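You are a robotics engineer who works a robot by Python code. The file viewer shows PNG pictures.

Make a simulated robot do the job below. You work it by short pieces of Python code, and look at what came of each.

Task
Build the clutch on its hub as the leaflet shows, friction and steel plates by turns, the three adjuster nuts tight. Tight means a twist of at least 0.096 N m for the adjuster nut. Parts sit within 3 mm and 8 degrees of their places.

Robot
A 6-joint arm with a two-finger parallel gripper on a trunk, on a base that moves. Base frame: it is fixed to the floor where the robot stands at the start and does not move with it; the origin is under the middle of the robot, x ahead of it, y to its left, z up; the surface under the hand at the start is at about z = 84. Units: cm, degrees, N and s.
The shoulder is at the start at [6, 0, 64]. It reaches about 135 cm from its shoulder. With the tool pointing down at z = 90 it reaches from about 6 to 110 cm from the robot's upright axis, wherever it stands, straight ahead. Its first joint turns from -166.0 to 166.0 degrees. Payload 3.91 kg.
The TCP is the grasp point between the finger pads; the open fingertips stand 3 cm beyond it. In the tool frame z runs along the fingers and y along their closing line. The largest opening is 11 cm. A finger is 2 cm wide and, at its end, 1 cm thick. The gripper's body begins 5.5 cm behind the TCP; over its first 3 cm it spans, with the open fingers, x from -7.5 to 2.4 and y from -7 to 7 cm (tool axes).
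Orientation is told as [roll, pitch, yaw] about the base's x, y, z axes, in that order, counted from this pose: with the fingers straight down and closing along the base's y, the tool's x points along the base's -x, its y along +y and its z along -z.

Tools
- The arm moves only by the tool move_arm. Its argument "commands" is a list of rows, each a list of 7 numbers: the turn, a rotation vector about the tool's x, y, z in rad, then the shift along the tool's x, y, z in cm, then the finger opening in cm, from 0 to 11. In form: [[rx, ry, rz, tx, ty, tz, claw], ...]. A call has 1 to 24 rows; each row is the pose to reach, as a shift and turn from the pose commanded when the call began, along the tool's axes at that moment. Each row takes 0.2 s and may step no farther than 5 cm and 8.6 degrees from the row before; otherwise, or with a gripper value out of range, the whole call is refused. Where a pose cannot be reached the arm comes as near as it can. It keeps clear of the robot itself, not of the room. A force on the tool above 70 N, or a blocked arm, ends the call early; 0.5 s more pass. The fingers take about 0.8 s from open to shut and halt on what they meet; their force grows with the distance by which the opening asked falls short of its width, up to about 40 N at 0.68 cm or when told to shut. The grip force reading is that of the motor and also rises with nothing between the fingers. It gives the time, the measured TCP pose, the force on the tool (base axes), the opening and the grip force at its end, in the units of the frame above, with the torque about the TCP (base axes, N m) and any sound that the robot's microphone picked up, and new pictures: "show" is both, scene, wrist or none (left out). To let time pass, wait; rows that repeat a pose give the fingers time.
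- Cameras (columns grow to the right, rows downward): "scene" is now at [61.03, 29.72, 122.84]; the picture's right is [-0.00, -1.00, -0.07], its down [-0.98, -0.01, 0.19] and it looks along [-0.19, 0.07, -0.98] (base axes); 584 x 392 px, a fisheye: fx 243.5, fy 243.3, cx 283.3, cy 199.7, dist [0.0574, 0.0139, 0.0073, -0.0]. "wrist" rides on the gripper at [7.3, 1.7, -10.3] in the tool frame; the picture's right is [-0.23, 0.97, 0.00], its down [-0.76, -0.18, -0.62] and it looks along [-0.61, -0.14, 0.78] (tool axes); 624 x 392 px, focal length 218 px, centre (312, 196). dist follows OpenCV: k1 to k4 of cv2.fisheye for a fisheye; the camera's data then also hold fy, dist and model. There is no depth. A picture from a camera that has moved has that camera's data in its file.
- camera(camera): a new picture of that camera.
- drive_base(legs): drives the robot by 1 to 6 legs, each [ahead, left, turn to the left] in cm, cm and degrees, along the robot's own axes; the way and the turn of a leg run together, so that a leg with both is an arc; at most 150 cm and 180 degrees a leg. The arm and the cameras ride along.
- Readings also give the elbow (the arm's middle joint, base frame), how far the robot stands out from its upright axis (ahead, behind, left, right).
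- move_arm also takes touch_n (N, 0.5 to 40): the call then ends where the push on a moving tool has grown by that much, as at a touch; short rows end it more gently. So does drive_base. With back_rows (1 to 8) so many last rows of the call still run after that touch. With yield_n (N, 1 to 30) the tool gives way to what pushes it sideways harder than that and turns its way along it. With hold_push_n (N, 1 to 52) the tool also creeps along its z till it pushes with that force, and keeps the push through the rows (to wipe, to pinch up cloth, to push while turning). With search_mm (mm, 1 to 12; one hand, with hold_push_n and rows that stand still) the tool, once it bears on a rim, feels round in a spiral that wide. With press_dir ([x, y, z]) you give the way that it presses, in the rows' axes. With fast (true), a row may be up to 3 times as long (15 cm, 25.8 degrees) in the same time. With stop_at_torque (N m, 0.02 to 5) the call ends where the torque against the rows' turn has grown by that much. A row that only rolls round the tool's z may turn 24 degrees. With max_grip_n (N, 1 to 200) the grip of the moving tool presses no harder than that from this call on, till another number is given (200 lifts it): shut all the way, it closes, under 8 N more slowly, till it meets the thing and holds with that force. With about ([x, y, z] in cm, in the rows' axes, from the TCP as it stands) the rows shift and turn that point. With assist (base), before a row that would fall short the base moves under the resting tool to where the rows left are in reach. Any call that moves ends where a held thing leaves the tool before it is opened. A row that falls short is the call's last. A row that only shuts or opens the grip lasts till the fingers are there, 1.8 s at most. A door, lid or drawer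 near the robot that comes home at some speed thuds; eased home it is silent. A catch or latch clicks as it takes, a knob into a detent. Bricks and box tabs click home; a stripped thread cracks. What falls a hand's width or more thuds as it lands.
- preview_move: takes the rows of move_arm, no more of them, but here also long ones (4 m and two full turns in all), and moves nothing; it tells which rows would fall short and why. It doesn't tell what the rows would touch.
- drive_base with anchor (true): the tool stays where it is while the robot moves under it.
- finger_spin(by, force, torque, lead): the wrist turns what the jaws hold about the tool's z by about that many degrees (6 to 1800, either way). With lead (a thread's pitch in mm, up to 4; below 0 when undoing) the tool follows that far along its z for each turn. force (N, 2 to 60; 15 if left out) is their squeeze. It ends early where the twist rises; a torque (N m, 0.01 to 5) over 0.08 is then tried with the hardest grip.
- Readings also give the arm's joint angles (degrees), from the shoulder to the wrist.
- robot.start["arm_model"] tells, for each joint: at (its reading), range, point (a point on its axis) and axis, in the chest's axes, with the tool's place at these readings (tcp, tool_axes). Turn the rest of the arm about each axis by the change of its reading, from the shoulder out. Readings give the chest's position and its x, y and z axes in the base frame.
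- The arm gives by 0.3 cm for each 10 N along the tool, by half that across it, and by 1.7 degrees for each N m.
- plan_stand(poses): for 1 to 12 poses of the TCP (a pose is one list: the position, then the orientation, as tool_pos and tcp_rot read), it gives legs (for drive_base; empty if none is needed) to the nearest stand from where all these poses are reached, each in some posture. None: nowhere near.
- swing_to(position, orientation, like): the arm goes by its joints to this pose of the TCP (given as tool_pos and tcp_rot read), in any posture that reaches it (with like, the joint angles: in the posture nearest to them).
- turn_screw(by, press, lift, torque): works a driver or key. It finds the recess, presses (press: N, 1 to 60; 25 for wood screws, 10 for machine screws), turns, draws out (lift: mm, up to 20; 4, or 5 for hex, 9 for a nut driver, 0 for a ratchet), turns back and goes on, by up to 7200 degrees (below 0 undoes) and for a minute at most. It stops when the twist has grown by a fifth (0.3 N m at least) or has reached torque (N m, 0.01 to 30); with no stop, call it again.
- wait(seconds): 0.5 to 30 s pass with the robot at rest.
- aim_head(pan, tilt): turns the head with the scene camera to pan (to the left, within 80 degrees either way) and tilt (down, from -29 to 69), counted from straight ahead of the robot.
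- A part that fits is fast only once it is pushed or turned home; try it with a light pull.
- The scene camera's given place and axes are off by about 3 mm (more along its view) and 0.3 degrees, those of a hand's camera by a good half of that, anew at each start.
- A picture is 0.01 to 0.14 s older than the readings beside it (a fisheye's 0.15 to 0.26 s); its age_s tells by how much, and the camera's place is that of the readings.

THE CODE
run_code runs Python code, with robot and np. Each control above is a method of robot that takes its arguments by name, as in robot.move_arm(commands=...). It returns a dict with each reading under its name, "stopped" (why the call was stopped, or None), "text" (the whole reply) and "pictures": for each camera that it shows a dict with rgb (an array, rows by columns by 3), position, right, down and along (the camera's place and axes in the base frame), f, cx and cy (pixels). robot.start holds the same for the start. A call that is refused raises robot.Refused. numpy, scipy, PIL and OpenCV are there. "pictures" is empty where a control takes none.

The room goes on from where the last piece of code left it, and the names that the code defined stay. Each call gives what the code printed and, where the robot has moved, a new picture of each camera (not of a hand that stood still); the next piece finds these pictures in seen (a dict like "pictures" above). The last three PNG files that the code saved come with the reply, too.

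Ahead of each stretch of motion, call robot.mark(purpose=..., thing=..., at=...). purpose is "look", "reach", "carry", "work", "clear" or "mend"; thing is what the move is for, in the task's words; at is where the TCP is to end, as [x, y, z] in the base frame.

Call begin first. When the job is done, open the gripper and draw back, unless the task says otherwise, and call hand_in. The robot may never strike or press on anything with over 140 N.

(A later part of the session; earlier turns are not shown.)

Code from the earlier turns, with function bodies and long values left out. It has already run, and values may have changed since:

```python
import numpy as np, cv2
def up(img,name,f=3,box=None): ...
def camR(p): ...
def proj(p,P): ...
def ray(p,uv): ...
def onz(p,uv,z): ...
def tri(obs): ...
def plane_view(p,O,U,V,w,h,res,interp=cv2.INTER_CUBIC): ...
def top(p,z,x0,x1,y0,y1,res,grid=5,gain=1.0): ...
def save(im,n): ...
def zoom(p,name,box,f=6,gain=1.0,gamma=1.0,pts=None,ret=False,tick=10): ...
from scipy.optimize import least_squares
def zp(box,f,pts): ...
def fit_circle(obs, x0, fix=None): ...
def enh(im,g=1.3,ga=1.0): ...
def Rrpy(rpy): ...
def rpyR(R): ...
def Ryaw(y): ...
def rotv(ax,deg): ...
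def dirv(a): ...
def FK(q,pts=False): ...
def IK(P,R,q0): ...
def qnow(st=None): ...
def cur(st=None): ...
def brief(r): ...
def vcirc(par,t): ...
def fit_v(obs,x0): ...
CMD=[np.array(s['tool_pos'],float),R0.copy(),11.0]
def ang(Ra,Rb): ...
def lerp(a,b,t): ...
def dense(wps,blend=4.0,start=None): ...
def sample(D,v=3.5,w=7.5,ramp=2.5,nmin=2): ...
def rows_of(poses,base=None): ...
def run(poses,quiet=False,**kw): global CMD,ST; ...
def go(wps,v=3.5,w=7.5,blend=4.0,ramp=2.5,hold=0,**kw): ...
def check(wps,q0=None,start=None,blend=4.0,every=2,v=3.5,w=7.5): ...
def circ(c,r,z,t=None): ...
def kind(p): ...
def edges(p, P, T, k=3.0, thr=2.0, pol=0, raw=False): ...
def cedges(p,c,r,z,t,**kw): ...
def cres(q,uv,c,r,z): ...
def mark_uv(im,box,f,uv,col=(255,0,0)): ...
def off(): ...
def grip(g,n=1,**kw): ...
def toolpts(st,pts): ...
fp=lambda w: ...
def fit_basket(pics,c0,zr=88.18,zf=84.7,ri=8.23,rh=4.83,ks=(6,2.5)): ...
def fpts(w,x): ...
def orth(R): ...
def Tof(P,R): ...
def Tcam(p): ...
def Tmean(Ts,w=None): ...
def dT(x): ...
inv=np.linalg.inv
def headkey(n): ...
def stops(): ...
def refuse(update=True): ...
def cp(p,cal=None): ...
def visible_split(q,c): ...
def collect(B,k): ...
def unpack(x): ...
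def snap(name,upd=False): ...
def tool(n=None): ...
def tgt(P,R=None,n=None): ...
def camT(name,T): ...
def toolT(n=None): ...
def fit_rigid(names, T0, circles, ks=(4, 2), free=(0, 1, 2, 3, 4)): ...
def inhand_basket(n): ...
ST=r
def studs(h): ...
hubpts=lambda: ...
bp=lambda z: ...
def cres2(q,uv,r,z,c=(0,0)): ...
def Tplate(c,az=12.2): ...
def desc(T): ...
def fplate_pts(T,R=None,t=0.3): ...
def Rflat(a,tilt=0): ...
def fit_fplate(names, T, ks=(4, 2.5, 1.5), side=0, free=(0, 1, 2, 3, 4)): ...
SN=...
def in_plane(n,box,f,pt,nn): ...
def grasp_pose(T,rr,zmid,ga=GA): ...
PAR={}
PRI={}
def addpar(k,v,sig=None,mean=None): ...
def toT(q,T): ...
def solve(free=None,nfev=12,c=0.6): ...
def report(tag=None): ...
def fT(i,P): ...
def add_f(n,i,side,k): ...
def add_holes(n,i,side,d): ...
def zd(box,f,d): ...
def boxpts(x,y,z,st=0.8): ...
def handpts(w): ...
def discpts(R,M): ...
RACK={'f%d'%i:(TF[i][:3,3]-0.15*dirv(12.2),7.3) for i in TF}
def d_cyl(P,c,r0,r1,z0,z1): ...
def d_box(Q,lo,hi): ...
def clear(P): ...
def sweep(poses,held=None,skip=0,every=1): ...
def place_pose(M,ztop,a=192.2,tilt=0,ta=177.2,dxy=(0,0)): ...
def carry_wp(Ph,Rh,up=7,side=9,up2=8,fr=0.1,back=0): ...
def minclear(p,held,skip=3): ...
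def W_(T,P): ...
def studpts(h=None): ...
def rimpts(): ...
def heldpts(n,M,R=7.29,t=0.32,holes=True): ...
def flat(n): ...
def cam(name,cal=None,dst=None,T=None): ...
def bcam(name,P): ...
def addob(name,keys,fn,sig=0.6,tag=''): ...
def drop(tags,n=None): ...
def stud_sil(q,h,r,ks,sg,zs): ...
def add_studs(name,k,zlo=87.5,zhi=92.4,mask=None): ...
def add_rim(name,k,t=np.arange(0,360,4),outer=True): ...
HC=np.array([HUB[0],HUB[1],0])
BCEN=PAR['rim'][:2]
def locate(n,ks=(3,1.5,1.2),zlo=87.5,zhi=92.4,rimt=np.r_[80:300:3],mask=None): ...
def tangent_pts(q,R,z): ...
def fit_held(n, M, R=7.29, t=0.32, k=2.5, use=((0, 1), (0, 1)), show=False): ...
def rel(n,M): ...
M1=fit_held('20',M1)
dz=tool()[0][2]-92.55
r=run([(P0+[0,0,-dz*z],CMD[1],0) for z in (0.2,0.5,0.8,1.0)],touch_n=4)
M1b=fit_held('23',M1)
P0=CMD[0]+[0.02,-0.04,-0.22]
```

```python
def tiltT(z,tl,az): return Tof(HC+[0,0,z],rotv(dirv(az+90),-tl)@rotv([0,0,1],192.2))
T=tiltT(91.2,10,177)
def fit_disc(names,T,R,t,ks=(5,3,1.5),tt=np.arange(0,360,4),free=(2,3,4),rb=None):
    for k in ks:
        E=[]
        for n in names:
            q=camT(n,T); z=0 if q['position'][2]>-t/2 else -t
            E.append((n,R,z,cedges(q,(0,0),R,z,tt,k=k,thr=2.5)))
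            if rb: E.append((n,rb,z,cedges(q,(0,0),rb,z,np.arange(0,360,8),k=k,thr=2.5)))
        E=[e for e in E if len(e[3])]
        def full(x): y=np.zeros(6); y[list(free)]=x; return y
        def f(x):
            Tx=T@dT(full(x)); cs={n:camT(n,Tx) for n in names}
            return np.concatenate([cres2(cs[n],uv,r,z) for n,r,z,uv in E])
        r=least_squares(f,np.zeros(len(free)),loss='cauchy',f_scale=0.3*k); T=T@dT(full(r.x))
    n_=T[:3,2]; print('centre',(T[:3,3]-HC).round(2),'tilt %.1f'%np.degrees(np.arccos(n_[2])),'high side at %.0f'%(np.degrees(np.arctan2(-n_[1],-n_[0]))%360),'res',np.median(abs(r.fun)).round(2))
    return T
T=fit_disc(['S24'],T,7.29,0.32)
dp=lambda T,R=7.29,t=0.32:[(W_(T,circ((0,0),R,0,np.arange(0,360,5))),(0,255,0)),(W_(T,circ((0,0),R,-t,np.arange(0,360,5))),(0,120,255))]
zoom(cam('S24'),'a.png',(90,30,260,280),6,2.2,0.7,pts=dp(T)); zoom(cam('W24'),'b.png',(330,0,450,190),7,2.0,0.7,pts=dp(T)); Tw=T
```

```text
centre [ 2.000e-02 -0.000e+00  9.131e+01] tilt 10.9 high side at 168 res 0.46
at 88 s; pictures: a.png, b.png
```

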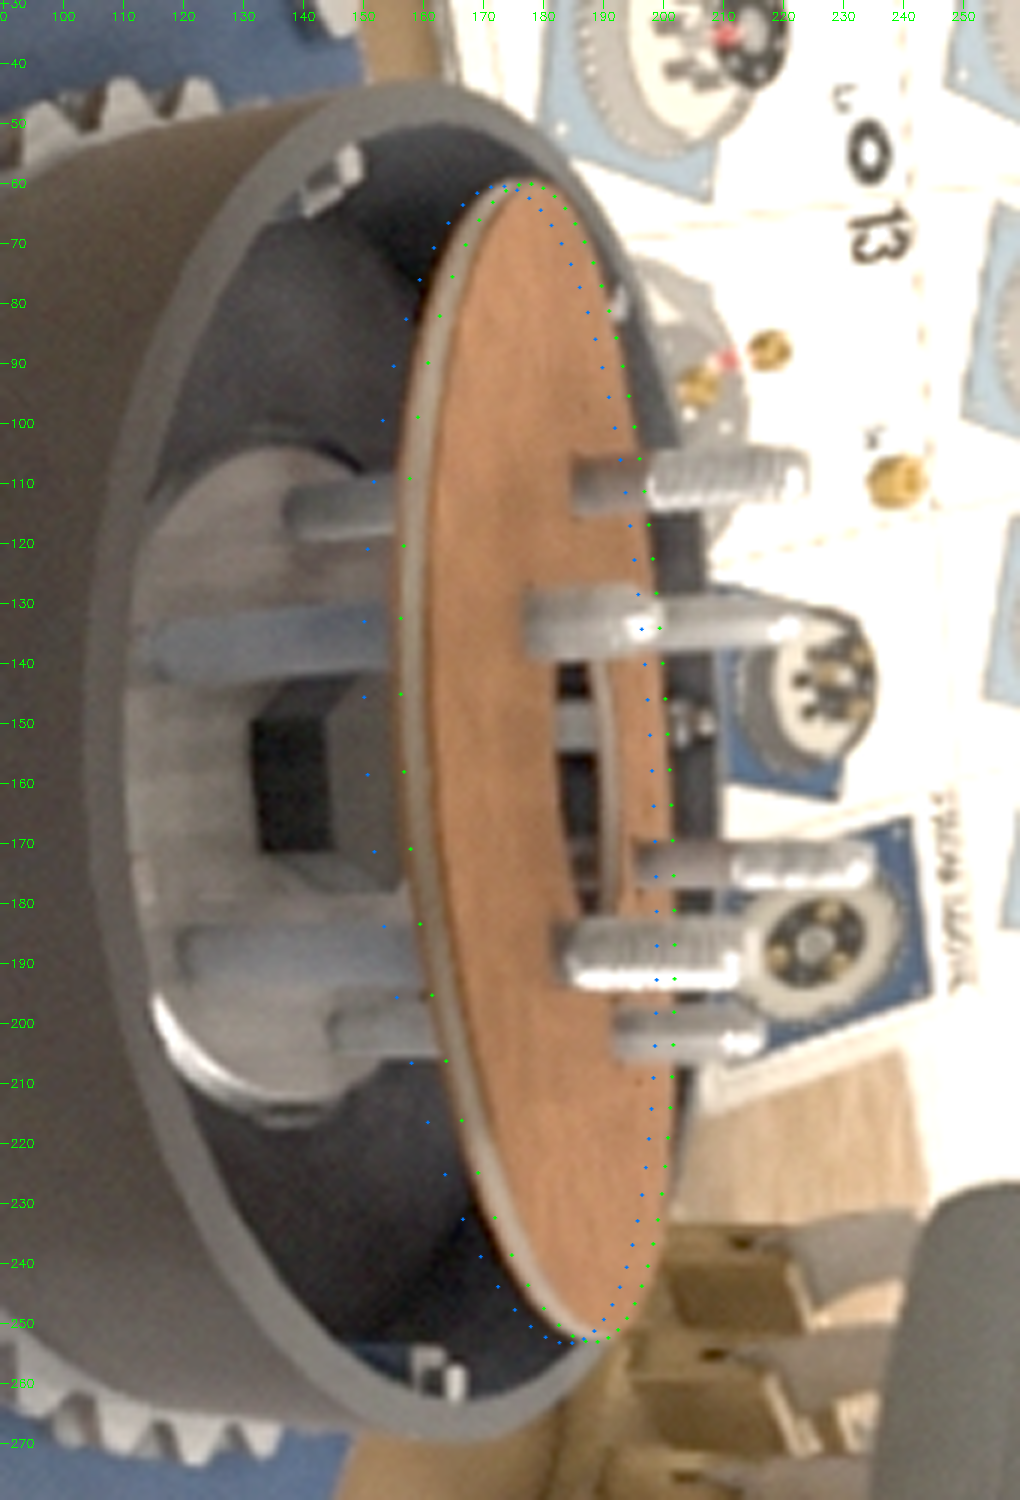

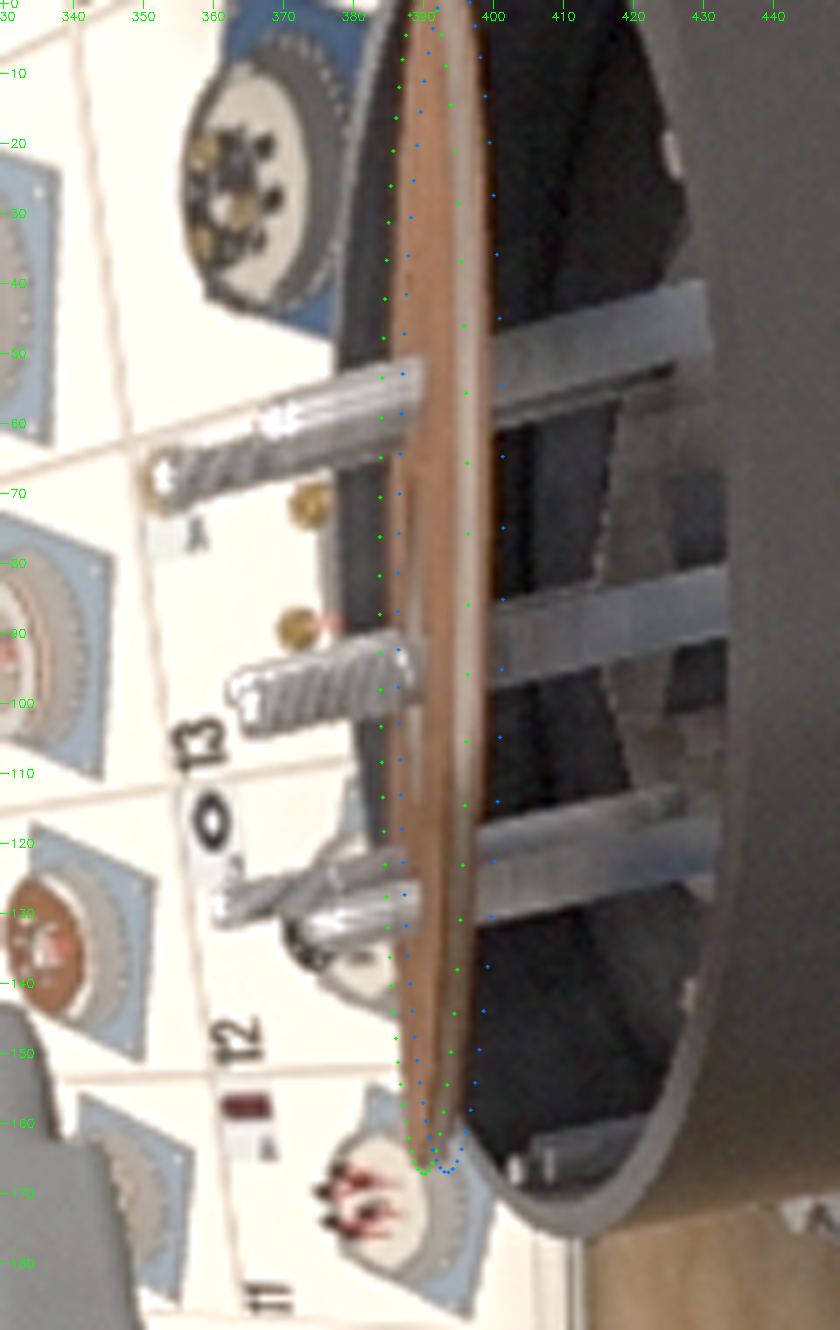

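```python
TIPB=np.array([0,0.85,2.85])
def tip_pose(r,z,a=177.2,tl=35):
    R=Rflat(a,tl); return HC+r*dirv(a)+[0,0,z]-R@TIPB,R
A=tip_pose(6.1,93.6,174); Bq=tip_pose(6.1,91.2,174)
sweep(sample(dense([(A[0]+[0,0,1.0],A[1],0),A,Bq],1),3,8))
robot.mark(purpose='mend',thing='friction plate',at=Bq[0].round(1).tolist())
go([(A[0]+[0,0,1.0],A[1],0),A],v=2.5,w=8.3,blend=1,ramp=1.5,quiet=True)
go([Bq],v=0.45,ramp=1,touch_n=8); snap('25')
```

```text
0 [27.4 34.5 98.9] hand studs 6.4
 1 [28.1 34.5 98.6] hand studs 5.8
 2 [29.2 34.5 98.2] hand studs 4.7
 3 [30.2 34.5 97.7] hand studs 3.7
 4 [31.3 34.5 97.3] hand studs 2.6
 5 [32.2 34.5 95.9] hand studs 1.2
 6 [32.2 34.5 94.1] hand studs 0.9
 7 [32.2 34.5 93.5] hand studs 0.9
t 92.2 pos [32.23, 34.37, 93.78] rot [-55.2, -0.4, 84.2] F [-0.7, 0.3, 0.2] T [-0.04, 0.03, -0.02] w 0.01 gf 30.8 q [-75.4, -19.5, 0.0, 131.2, -59.3, 70.6, 13.9]  
  >> joints allow a turn about the tool's z of: [150.0, -180.0]
at 92 s; pictures: scene, wrist
```

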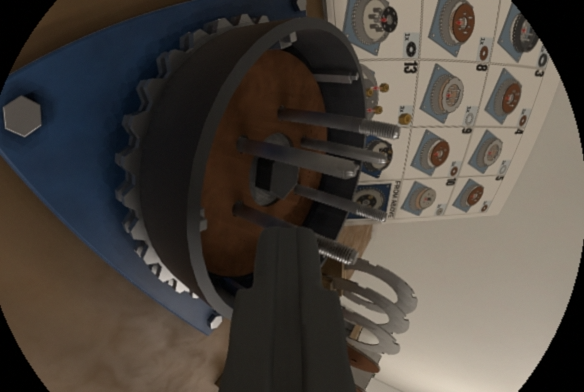

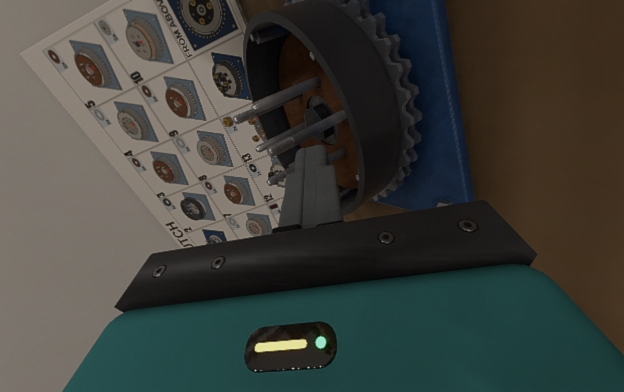

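```python
locate('25',rimt=np.arange(0,360,4),zlo=88)
T=fit_disc(['S25'],tiltT(87.25,0,177),7.29,0.32,ks=(3,1.5),tt=np.r_[90:250:3],rb=2.4)
zoom(cam('S25'),'a.png',(190,10,410,320),5,2.4,0.7,pts=dp(tiltT(87.25,0,177))[:1]+[(circ(HC,2.4,87.25),(0,255,0))]+[(circ(BCEN,7.85,90.35,42.2+60*np.arange(6)),(255,0,0))])
kS=zp((170,0),6,[(1027,378),(1272,916),(368,385),(134,923)]); kW=zp((200,0),6,[(290,748),(585,1002),(940,922),(1118,530),(825,110),(330,272)])
for n,kk in (('S16',kS),('W16',kW)):
    K=onz(cam(n),kk,90.33); print(np.degrees(np.arctan2(K[:,1]-BCEN[1],K[:,0]-BCEN[0])).round(1)%60,np.hypot(K[:,1]-BCEN[1],K[:,0]-BCEN[0]).round(2))
q=cam('S9'); c=PAR['bc'][4:6]
for nm,pts,z in (('pin top',[(412,180),(443,152),(472,185),(440,210)],88.72),('shoulder',[(477,146),(510,188),(453,242)],88.25)):
    K=onz(q,(np.array(pts)+0.5)/3-0.5,z); r=np.hypot(K[:,1]-c[1],K[:,0]-c[0]); a=np.arctan2(K[:,1]-c[1],K[:,0]-c[0]); print(nm,r.round(2),((a-a.mean())*r).round(2))
```

```text
locate 25 [ 0.09  0.03  0.02 -0.13  0.01  0.01] med 0.27 266
centre [-0.   -0.   87.28] tilt 0.4 high side at 48 res 0.2
[42.9 43.1 42.7 42.6] [7.92 7.87 7.89 7.82]
[42.2 42.8 43.1 43.7 43.9 42.8] [7.77 7.76 7.72 7.79 7.93 7.96]
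pin top [8.01 8.01 7.6  7.62] [ 0.23 -0.17 -0.22  0.17]
shoulder [8.01 7.5  7.46] [-0.24 -0.28  0.51]
at 92 s; pictures: a.png
```

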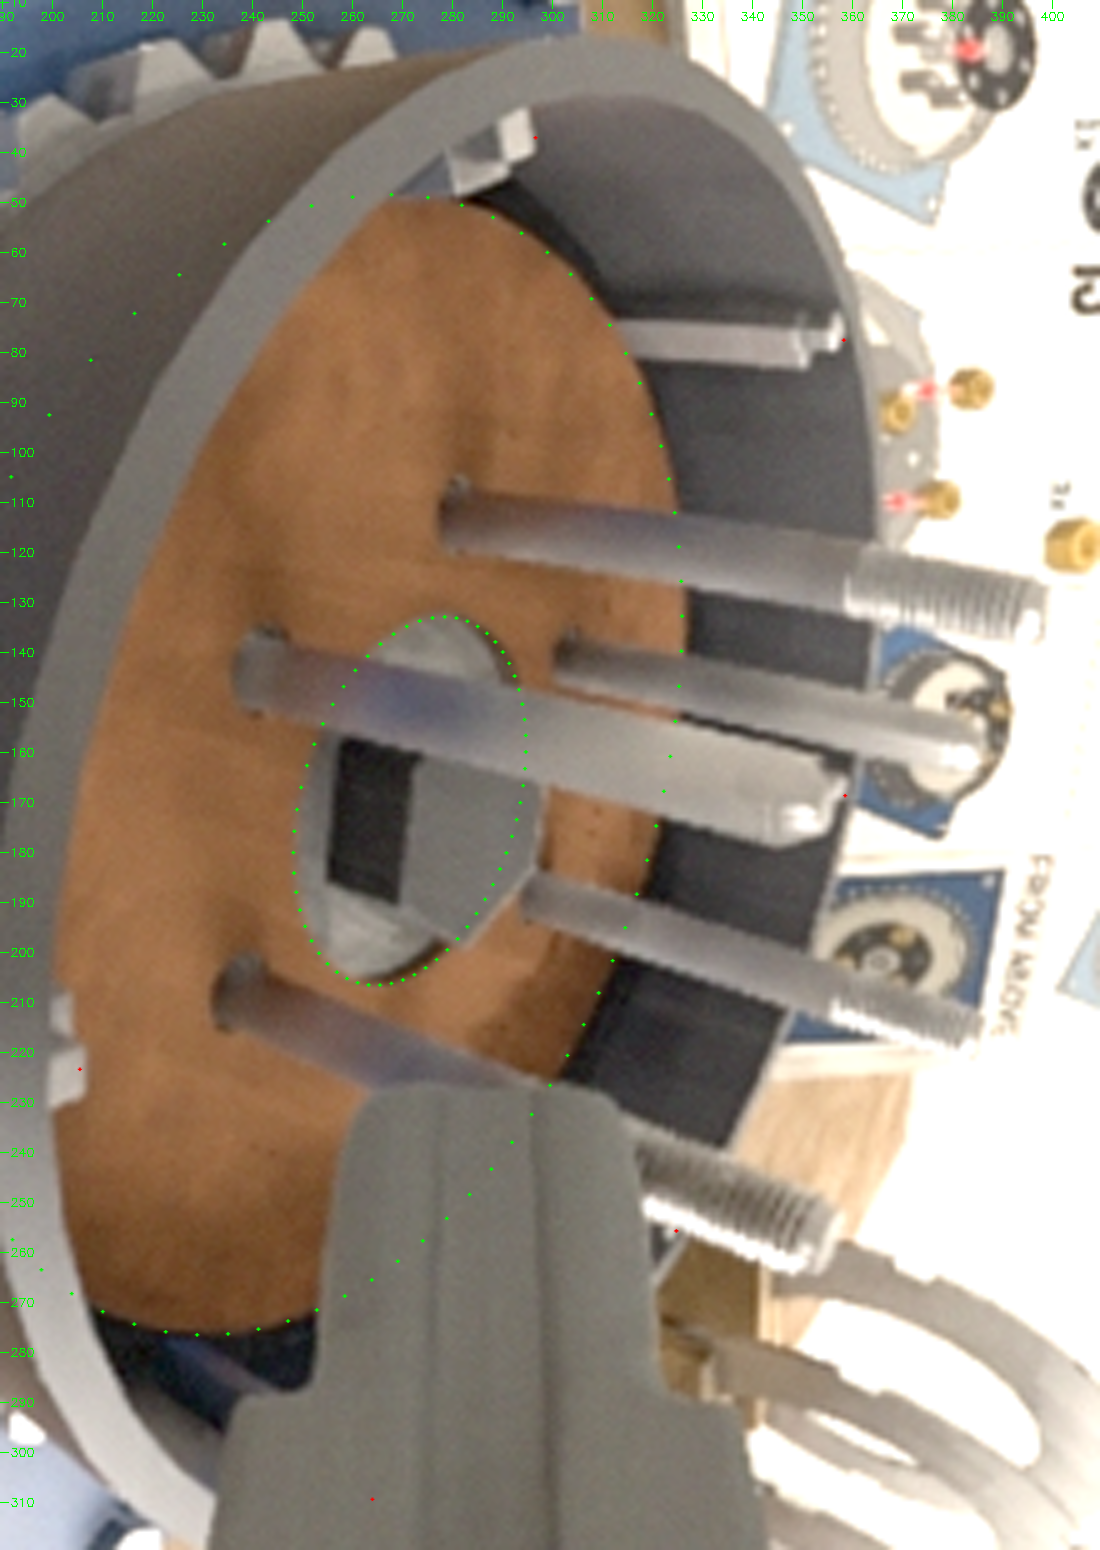

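```python
KEY=42.8; AS=KEY+150
for tl,z in ((15,92.2),(15,95),(12,92.2),(15,99)):
    for rr in (8.8,12):
        q,e=IK(HC+rr*dirv(AS)+[0,0,z+(rr-8.8)*0.27],Rflat(AS,tl),[-78,-25,144,-90,65,30]); print(tl,z,rr,q.round(0),round(e,2))
SC={i:(46.8+3.5*(i-1))*dirv(12.2)-2.40*dirv(102.2)+[0,0,92.8] for i in (1,2,3)}
Pg,Rg=grasp_pose(Tplate(SC[1]),9.1,0,0); Ppre=Pg+[0,0,3.6]
def back_wp(Ppre,Rg,g=1.8,out=2.0,up=5.0):
    a=CMD[0]+[0,0,up]+out*dirv(180)
    b=np.r_[(a[:2]*0.45+Ppre[:2]*0.55),max(Ppre[2]+3.5,108)]
    return [(a,lerp((a,CMD[1],0),(Ppre,Rg,0),0.1)[1],1.0),(b,lerp((a,CMD[1],0),(Ppre,Rg,0),0.75)[1],g),(Ppre+[0,0,2],Rg,g),(Ppre,Rg,g)]
wp=back_wp(Ppre,Rg); p=sample(dense(wp,[3,6,1.5]),4,8); sweep(p); q=check(wp,every=4,v=4,w=8,blend=[3,6,1.5])
def minhand(p,skip=0):
    return min((min(c.values()),min(c,key=c.get),i) for i,(P,R,g) in enumerate(p) if i>=skip for c in [clear(handpts(g)@R.T+P)])
```

```text
15 92.2 8.8 [-77. -27. 145. -88.  61.  24.] 0.0
15 92.2 12 [-84. -29. 145. -84.  67.  22.] 0.0
15 95 8.8 [-77. -28. 142. -86.  61.  20.] 0.0
15 95 12 [-84. -30. 142. -83.  67.  18.] 0.0
12 92.2 8.8 [-78. -26. 146. -91.  63.  27.] 0.0
12 92.2 12 [-84. -28. 146. -87.  68.  25.] 0.0
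15 99 8.8 [-77. -30. 139. -83.  62.  14.] 0.0
15 99 12 [-84. -31. 139. -81.  68.  13.] 0.0
 0 [31.9 34.5 94.2] hand studs 1.1
 1 [31.  34.5 96.4] hand studs 2.3
 2 [31.1 32.9 99.6] hand studs 4.2
 3 [ 32.8  30.1 101.6] hand studs 5.1
 4 [ 34.4  27.3 103.6] hand studs 6.9
 5 [ 36.1  24.6 105.6] hand studs 9.4
 6 [ 37.8  21.7 107.3] hand rack 11.1
 7 [ 39.7  18.5 108.3] hand rack 9.1
 8 [ 41.6  15.3 108.4] hand rack 7.0
 9 [ 43.6  12.  108.1] hand rack 5.0
10 [ 45.5   8.8 107.7] hand rack 4.0
11 [ 46.3   7.5 106.3] hand rack 2.6
12 [ 46.3   7.5 105.5] hand rack 1.9
13 rows
0 [31.9 34.5 94.2] [-54.   0.  84.] 0.1 q [-76. -19. 130. -58.  71.  13.] err 0.0 elbow [  2. -15. 121.]
4 [ 34.4  27.3 103.6] [-32.   2.  91.] 1.4 q [-58. -26. 119. -29.  72. -29.] err 0.0 elbow [ -6. -19. 119.]
8 [ 41.6  15.3 108.4] [-9.  1. 99.] 1.8 q [-25. -23. 109.  -3.  86. -74.] err 0.0 elbow [-11.  -8. 121.]
12 [ 46.3   7.5 105.5] [  0.   0. 102.] 1.8 q [-11. -18. 109.  -0.  89. -92.] err 0.0 elbow [ -8.  -3. 122.]
at 92 s; pictures: none, as the robot has not moved
```

```python
robot.mark(purpose='reach',thing='steel plate',at=Pg.round(1).tolist())
wp=back_wp(Ppre,Rg)[:-1]+[(Pg,Rg,1.5)]
p=sample(dense(wp,[3,6,1.5]),3.8,8,ramp=3); print(minhand(p[:-4]))
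run(p+[p[-1]],quiet=True); snap('26'); brief(ST); print(tool()[0]-Pg)
grip(0,2); snap('27')
def steelpts(T,z=0.1,R=7.9,ri=5.0):
    L=[]
    for zz,col in ((z,(0,255,0)),(-z,(0,120,255))):
        L.append((W_(T,circ((0,0),R,zz,[a for a in range(0,360,4) if abs(a%60-30)>4])),col))
    L.append((W_(T,np.vstack([circ((0,0),ri,-z),circ((0,0),7.33,-z,np.r_[25.8:360:60,34.2:360:60]),circ((0,0),R,-z,np.r_[26:360:60,34:360:60])])),(255,0,0)))
    return L
pts=sum([steelpts(Tplate(SC[i])) for i in (1,2)],[])
zoom(cam('S27'),'a.png',(260,20,480,340),5,1.8,0.7,pts=pts); zoom(cam('W27'),'b.png',(190,0,350,230),6,1.8,0.7,pts=pts)
```

```text
(np.float64(1.0593556709819696), 'studs', 0)
t 95.7 pos [46.32, 7.49, 102.0] rot [0.0, -0.4, 102.6] F [0.5, 0.7, 0.3] T [-0.02, -0.01, -0.01] w 1.55 gf 0.0 q [-10.4, -18.1, 0.0, 112.2, 0.4, 85.9, -92.2]  
  >> joints allow a turn about the tool's z of: [260.0, -80.0]
[ 0.07573684 -0.01212491  0.0578755 ]
t 96.5 pos [46.32, 7.48, 101.99] rot [0.1, -0.4, 102.5] F [-0.9, -0.1, 0.6] T [-0.03, 0.01, -0.01] w 0.13 gf 39.6 q [-10.4, -18.1, 0.0, 112.2, 0.4, 86.0, -92.1]  
  >> mean force: [-0.24, -0.18, 0.2]
  >> joints allow a turn about the tool's z of: [260.0, -80.0]
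at 97 s; pictures: scene, wrist, a.png, b.png
```

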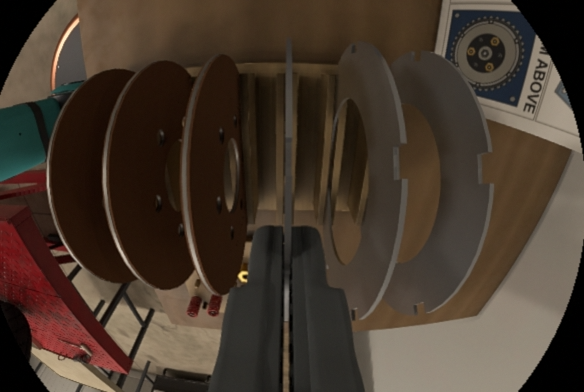

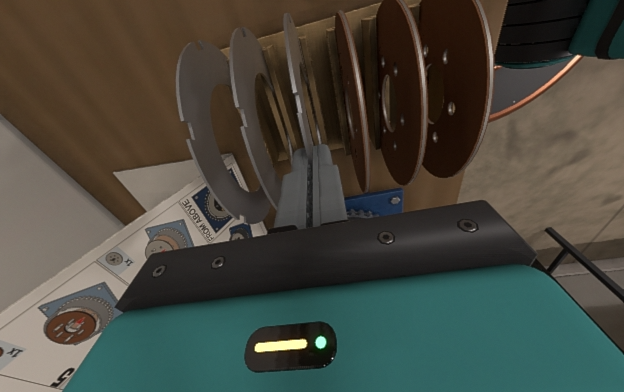

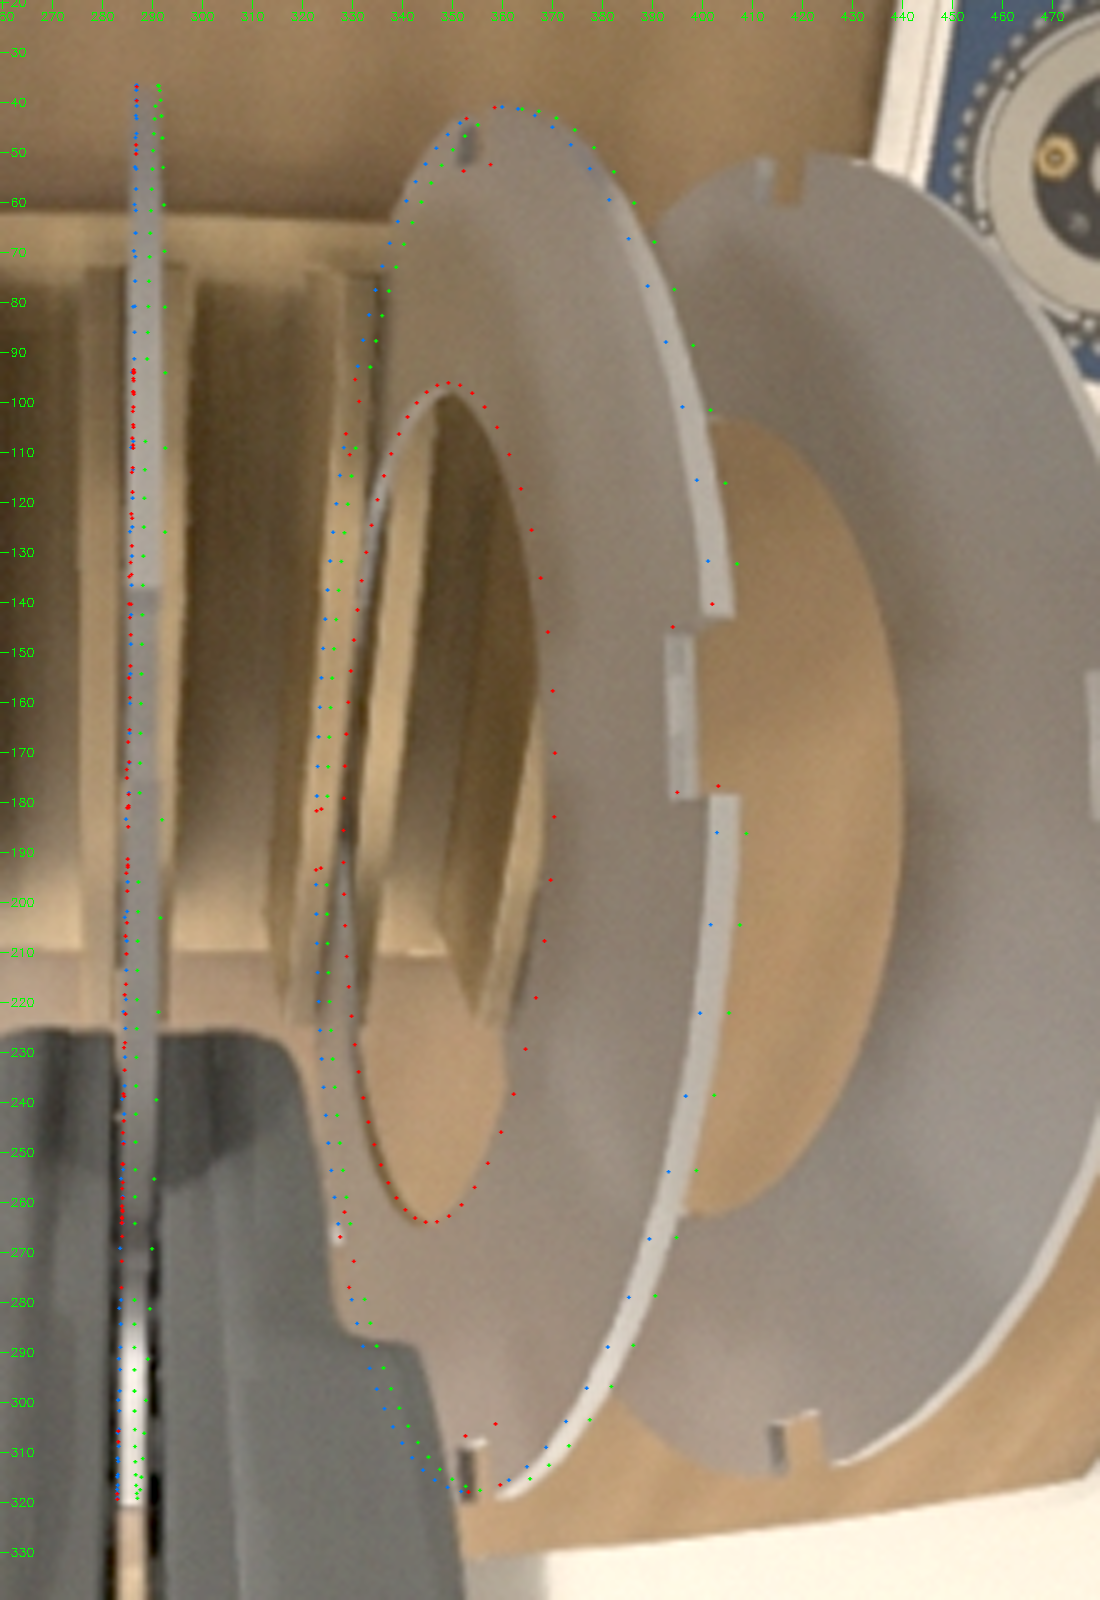

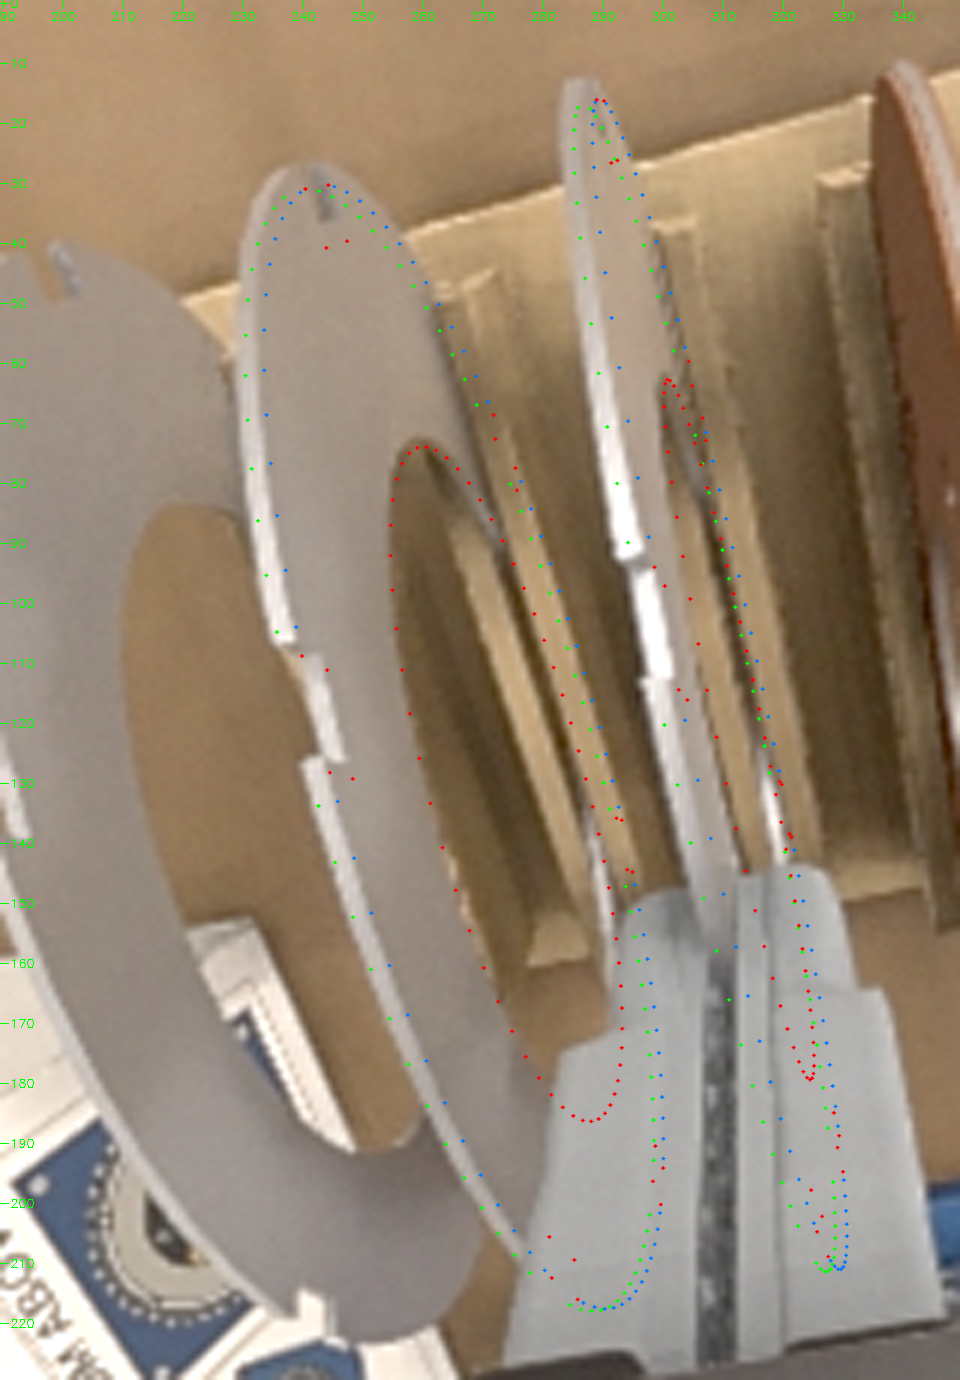

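```python
addpar('sp',[7.92,4.95,7.35,0.55,0.2]); addpar('s2',np.zeros(6),[1,1,1,1,1,1]); addpar('s3',np.zeros(6),[1,1,1,1,1,1])
def sT(i,P): return Tplate(SC[i])@dT(P['s%d'%i])
def notch(P,a,sg,root,z=0):
    R,ri,rr,hw,t=P['sp']; r=rr if root else np.sqrt(R*R-hw*hw); return r*dirv(a)+sg*hw*dirv(a+90)+[0,0,z]
def add_n(n,i,box,f,d):
    uv=zp(box,f,list(d.values())); ks=list(d)
    addob(n,['s%d'%i,'sp'],lambda q,P:(proj(toT(q,sT(i,P)),np.array([notch(P,*k) for k in ks]))-uv).ravel(),sig=0.5,tag='notch')
def add_s(n,i,k,tt=np.r_[-84:-36:3,-24:25:3,38:86:3]):
    q=camT(n,sT(i,PAR)); R,ri,rr,hw,t=PAR['sp']; sg=np.sign(q['position'][2])
    for j,zs,T_,pol in ((0,-sg,tt,0),(1,sg,np.arange(-110,111,6),0)):
        uv=cedges(q,(0,0),PAR['sp'][j],zs*t/2,T_,k=k,pol=(sg if j==0 else 0))
        if len(uv): addob(n,['s%d'%i,'sp'],lambda q,P,uv=uv,j=j,zs=zs:cres2(toT(q,sT(i,P)),uv,P['sp'][j],zs*P['sp'][4]/2),tag='spl')
drop(('notch','spl'))
add_n('S27',2,(260,20),5,{(-30,-1,0):(717,617),(-30,1,0):(722,795),(-30,-1,1):(679,634),(-30,1,1):(684,799)})
add_n('W27',2,(190,0),6,{(30,1,0):(284,643),(30,-1,0):(313,762),(30,-1,1):(336,762)})
for i in (2,3):
    a=SN[i]['S17']; add_n('S17',i,(35,45),7,{(30,1,0):a[0],(30,-1,0):a[1],(30,1,1):a[2],(30,-1,1):a[3]})
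    a=SN[i]['W17']; add_n('W17',i,(365,0),7,{(-30,1,0):a[0],(-30,-1,0):a[1],(-30,-1,1):a[3]})
PRI['sp']=(np.array([7.92,4.95,7.35,0.55,0.2]),np.array([.1,.2,.1,.1,.01]))
solve(free=['s2','s3','sp','d27'])
for k in (2.5,1.5):
    drop(('spl',))
    for n in ('S27','W27','S17','W17'): add_s(n,2,k); add_s(n,3,k)
    sd=solve(); report('notch'); report('spl')
for k in ('calS','calW','calH','calF','hub','rim','sp','s2','s3','d27','d17'): print(k,PAR[k].round(2),sd[k])
for i in (2,3): print(desc(sT(i,PAR)),sT(i,PAR)[:3,3]@dirv(12.2),sT(i,PAR)[:3,3]@dirv(102.2))
for n in ('20','21','22','23','25'): print(n,PAR['d'+n].round(2))
```

```text
{('notch', 'S27'): 0.37, ('notch', 'W27'): 0.22, ('notch', 'S17'): 0.36, ('notch', 'W17'): 0.22}
{('spl', 'S27'): 0.25, ('spl', 'W27'): 0.31, ('spl', 'S17'): 0.27, ('spl', 'W17'): 0.13}
{('notch', 'S27'): 0.37, ('notch', 'W27'): 0.19, ('notch', 'S17'): 0.35, ('notch', 'W17'): 0.25}
{('spl', 'S27'): 0.2, ('spl', 'W27'): 0.25, ('spl', 'S17'): 0.28, ('spl', 'W17'): 0.14}
calS [-0.01  0.12 -0.15 -0.2   0.3  -0.11] [0.029 0.029 0.043 0.043 0.041 0.061]
calW [-0.1   0.01  0.03 -0.21 -0.08 -0.05] [0.029 0.028 0.045 0.045 0.048 0.052]
calH [ 0.04 -0.04 -0.04  0.06 -0.04  0.02] [0.015 0.02  0.015 0.041 0.038 0.043]
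calF [ 0.04  0.02  0.08 -0.12  0.14 -0.05] [0.031 0.028 0.016 0.079 0.06  0.064]
hub [40.06 33.69 12.29  3.59 93.26 94.17] [0.03  0.019 0.067 0.008 0.044 0.042]
rim [40.08 33.66 90.38  8.07  8.58] [0.031 0.02  0.04  0.016 0.018]
sp [8.   4.96 7.39 0.53 0.2 ] [0.016 0.012 0.021 0.006 0.007]
s2 [-0.03  0.06 -0.01  0.28  0.29  0.11] [0.052 0.031 0.038 0.095 0.113 0.089]
s3 [-0.    0.05  0.01  0.28  0.61  0.19] [0.053 0.033 0.042 0.118 0.156 0.125]
d27 [-0.04 -0.   -0.01 -0.04 -0.01  0.03] [0.033 0.044 0.032 0.056 0.056 0.053]
d17 [ 0.   -0.    0.03 -0.01  0.   -0.05] [0.032 0.037 0.029 0.047 0.047 0.043]
c [49.67  8.23 92.77] az 12.48 lean 0.29 roll -0.11 50.291766648943934 -2.4554279192350217
c [53.11  8.98 92.8 ] az 12.48 lean 0.61 roll -0.19 53.80902270323179 -2.450997152065569
20 [-0.09 -0.02  0.    0.05  0.   -0.01]
21 [ 0.01 -0.1   0.03 -0.04 -0.04  0.01]
22 [ 0.    0.07 -0.    0.01  0.02 -0.06]
23 [ 0.03  0.06 -0.02 -0.01 -0.02 -0.02]
25 [ 0.01  0.02  0.01 -0.02  0.01  0.02]
at 97 s; pictures: none, as the robot has not moved
```

```python
HUB=PAR['hub'].copy(); HC=np.array([HUB[0],HUB[1],0]); BCEN=PAR['rim'][:2].copy()
SR=7.99
def M_from_rack(n,c,ga,ymid=0.06):
    Pg_,Rg_=grasp_pose(Tplate(c),9,0,ga); M=inv(toolT(n))@Tplate(c); 
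    a=np.degrees(np.arctan2(M[0,0],-M[2,0])); Mx=np.eye(4); Mx[:3,0]=[np.sin(np.radians(a)),0,-np.cos(np.radians(a))]; Mx[:3,2]=[0,-1,0]; Mx[:3,1]=np.cross(Mx[:3,2],Mx[:3,0])
    Mx[:3,3]=[M[0,3],ymid,M[2,3]]; return Mx
c1=46.8*dirv(12.2)-2.455*dirv(102.2)+[0,0,92.78]
M2=M_from_rack('27',c1,0,-0.08); print(M2.round(3))
M2=fit_held('27',M2,SR,0.2,k=3)
def notch_chk(n,M):
    for cn,a in (('S',-30),('W',30)):
        q=camT(cn+n,toolT(n)@M); X=np.array([notch(PAR,a,sg,0,-0.1) for sg in (1,-1)]); uv,ok=edges(q,X,np.tile([0,0,1.],(2,1)),k=3,thr=1)
        print(cn,proj(q,X).round(1).tolist(),uv.round(1).tolist(),ok)
notch_chk('27',M2)
del RACK['s1']
def steel_pose(M,zc,tilt=14.5,bias=-0.06):
    return place_pose(M,zc,AS,tilt,AS,(BCEN-HC[:2])+bias*dirv(AS)[:2])
Ph,Rh=steel_pose(M2,93.2); print(Ph,rpyR(Rh))
def carry_s(Ph,Rh,side=11,up2=9.5,fr=0.03,back=1.0):
    a=CMD[0]+[0,0,7]; b=a+side*dirv(102.2)+[0,0,up2]-back*dirv(12.2)
    return [(a,None),(b,lerp((b,CMD[1],0),(Ph,Rh,0),fr)[1]),(Ph+[0,0,7],Rh),(Ph,Rh)]
wp=carry_s(Ph,Rh); p=sample(dense(wp,[2.5,5,2.5]),3.6,7.5); held=discpts(8,M2); sweep(p,held)
```

```text
[[-6.000e-03  1.000e+00  0.000e+00  1.100e-01]
 [ 0.000e+00  0.000e+00 -1.000e+00 -8.000e-02]
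 [-1.000e+00 -6.000e-03  0.000e+00  9.175e+00]
 [ 0.000e+00  0.000e+00  0.000e+00  1.000e+00]]
held shift [-0.055  0.018] res [ 0.29  0.08 -0.37] [('S', 0), ('S', 1), ('W', 1)] before [-0.24  0.85 -0.67]
S [[289.6, 174.3], [289.8, 137.0]] [[289.5, 175.6], [289.8, 137.1]] [ True  True]
W [[294.7, 92.2], [298.7, 112.2]] [[294.7, 92.2], [299.3, 114.5]] [ True  True]
[31.38978793 31.76045012 95.43368103] [-7.55002552e+01 -8.69684716e-02  1.03136284e+02]
 0 [ 46.3   7.5 102.6] hand rack 2.2 | held table 1.4 slots -2.4 rack 3.2
 1 [ 46.3   7.5 104.6] hand rack 2.4 | held table 3.4 slots -1.8 rack 3.2
 2 [ 46.2   7.8 108. ] hand rack 4.8 | held slots 1.6 rack 3.2
 3 [ 45.6   9.6 110.7] hand rack 7.5 | held slots 4.3 rack 3.1
 4 [ 44.8  12.  113. ] hand rack 10.0 | held rack 3.0
 5 [ 44.1  14.5 115.2] hand rack 12.8 | held rack 3.0
 6 [ 43.   17.3 116.7] hand rack 15.3 | held rack 3.8
 7 [ 41.5  19.6 116.2] hand rack 16.3 | held rack 4.1
 8 [ 40.4  21.1 114.8] hand rack 16.4 | held rack 4.2
 9 [ 39.3  22.5 113.3] hand rack 16.1 | held studs 5.8 rack 4.5
10 [ 38.1  23.8 111.8] hand studs 15.2 | held studs 4.9 rack 5.2
11 [ 37.   25.1 110.2] hand studs 13.5 | held studs 4.4
12 [ 35.9  26.4 108.7] hand studs 11.9 | held studs 4.1
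13 [ 34.8  27.7 107.1] hand studs 10.4 | held studs 4.2
14 [ 33.7  29.1 105.6] hand studs 9.1 | held studs 4.5
15 [ 32.5  30.4 104. ] hand studs 7.8 | held studs 4.5
16 [ 31.5  31.6 101.5] hand studs 5.9 | held studs 3.6
17 [31.4 31.8 98.2] hand studs 3.1 | held basket 3.4 studs 1.5
18 [31.4 31.8 96.1] hand studs 2.2 | held basket 1.4 studs 1.5
19 [31.4 31.8 95.4] hand studs 2.0 | held basket 0.7 studs 1.4
at 97 s; pictures: none, as the robot has not moved
```

```python
robot.mark(purpose='carry',thing='steel plate',at=(Ph-[0,0,3.45]).round(1).tolist())
run(p+[p[-1]]); snap('28')
def rel_s(n,M):
    T=toolT(n)@M; d=np.r_[T[:2,3]-BCEN,0]; nn=T[:3,2]
    print('along %.3f side %.3f zc %.2f tilt %.2f sidetilt %.2f turn %.2f'%(d@dirv(AS),d@dirv(AS+90),T[2,3],-np.degrees(np.arcsin(nn@dirv(AS))),np.degrees(np.arcsin(nn@dirv(AS+90))),(np.degrees(np.arctan2(-T[0,1],T[1,1]))-AS+180)%360-180)); return T
def held_s(n,M): return steelpts(toolT(n)@M,0.1,SR,4.96)
locate('28',zlo=87.8,zhi=91.0,rimt=np.r_[90:310:3]); M2b=fit_held('28',M2,SR,0.2); rel_s('28',M2b)
zoom(cam('S28'),'a.png',(120,10,340,360),5,2.4,0.7,pts=held_s('28',M2b)+rimpts()); zoom(cam('W28'),'b.png',(260,0,420,230),6,2.2,0.7,pts=held_s('28',M2b)+rimpts())
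```

```text
t 101.2 pos [31.26, 31.63, 95.52] rot [-75.4, -0.4, 103.4] F [0.5, -0.3, -2.2] T [-0.03, 0.15, -0.02] w 0.13 gf 40.2 q [-77.7, -28.7, 0.0, 142.1, -85.8, 61.0, 19.3]  
  >> joints allow a turn about the tool's z of: [150.0, -190.0]
locate 28 [ 0.07 -0.02 -0.06 -0.02 -0.    0.05] med 0.24 252
held shift [ 0.092 -0.023] res [ 1.37  0.26 -1.66] [('S', 0), ('S', 1), ('W', 1)] before [ 2.13 -1.09 -1.28]
along 0.217 side 0.058 zc 93.38 tilt 14.60 sidetilt 0.28 turn 0.20
at 101 s; pictures: scene, wrist, a.png, b.png
```

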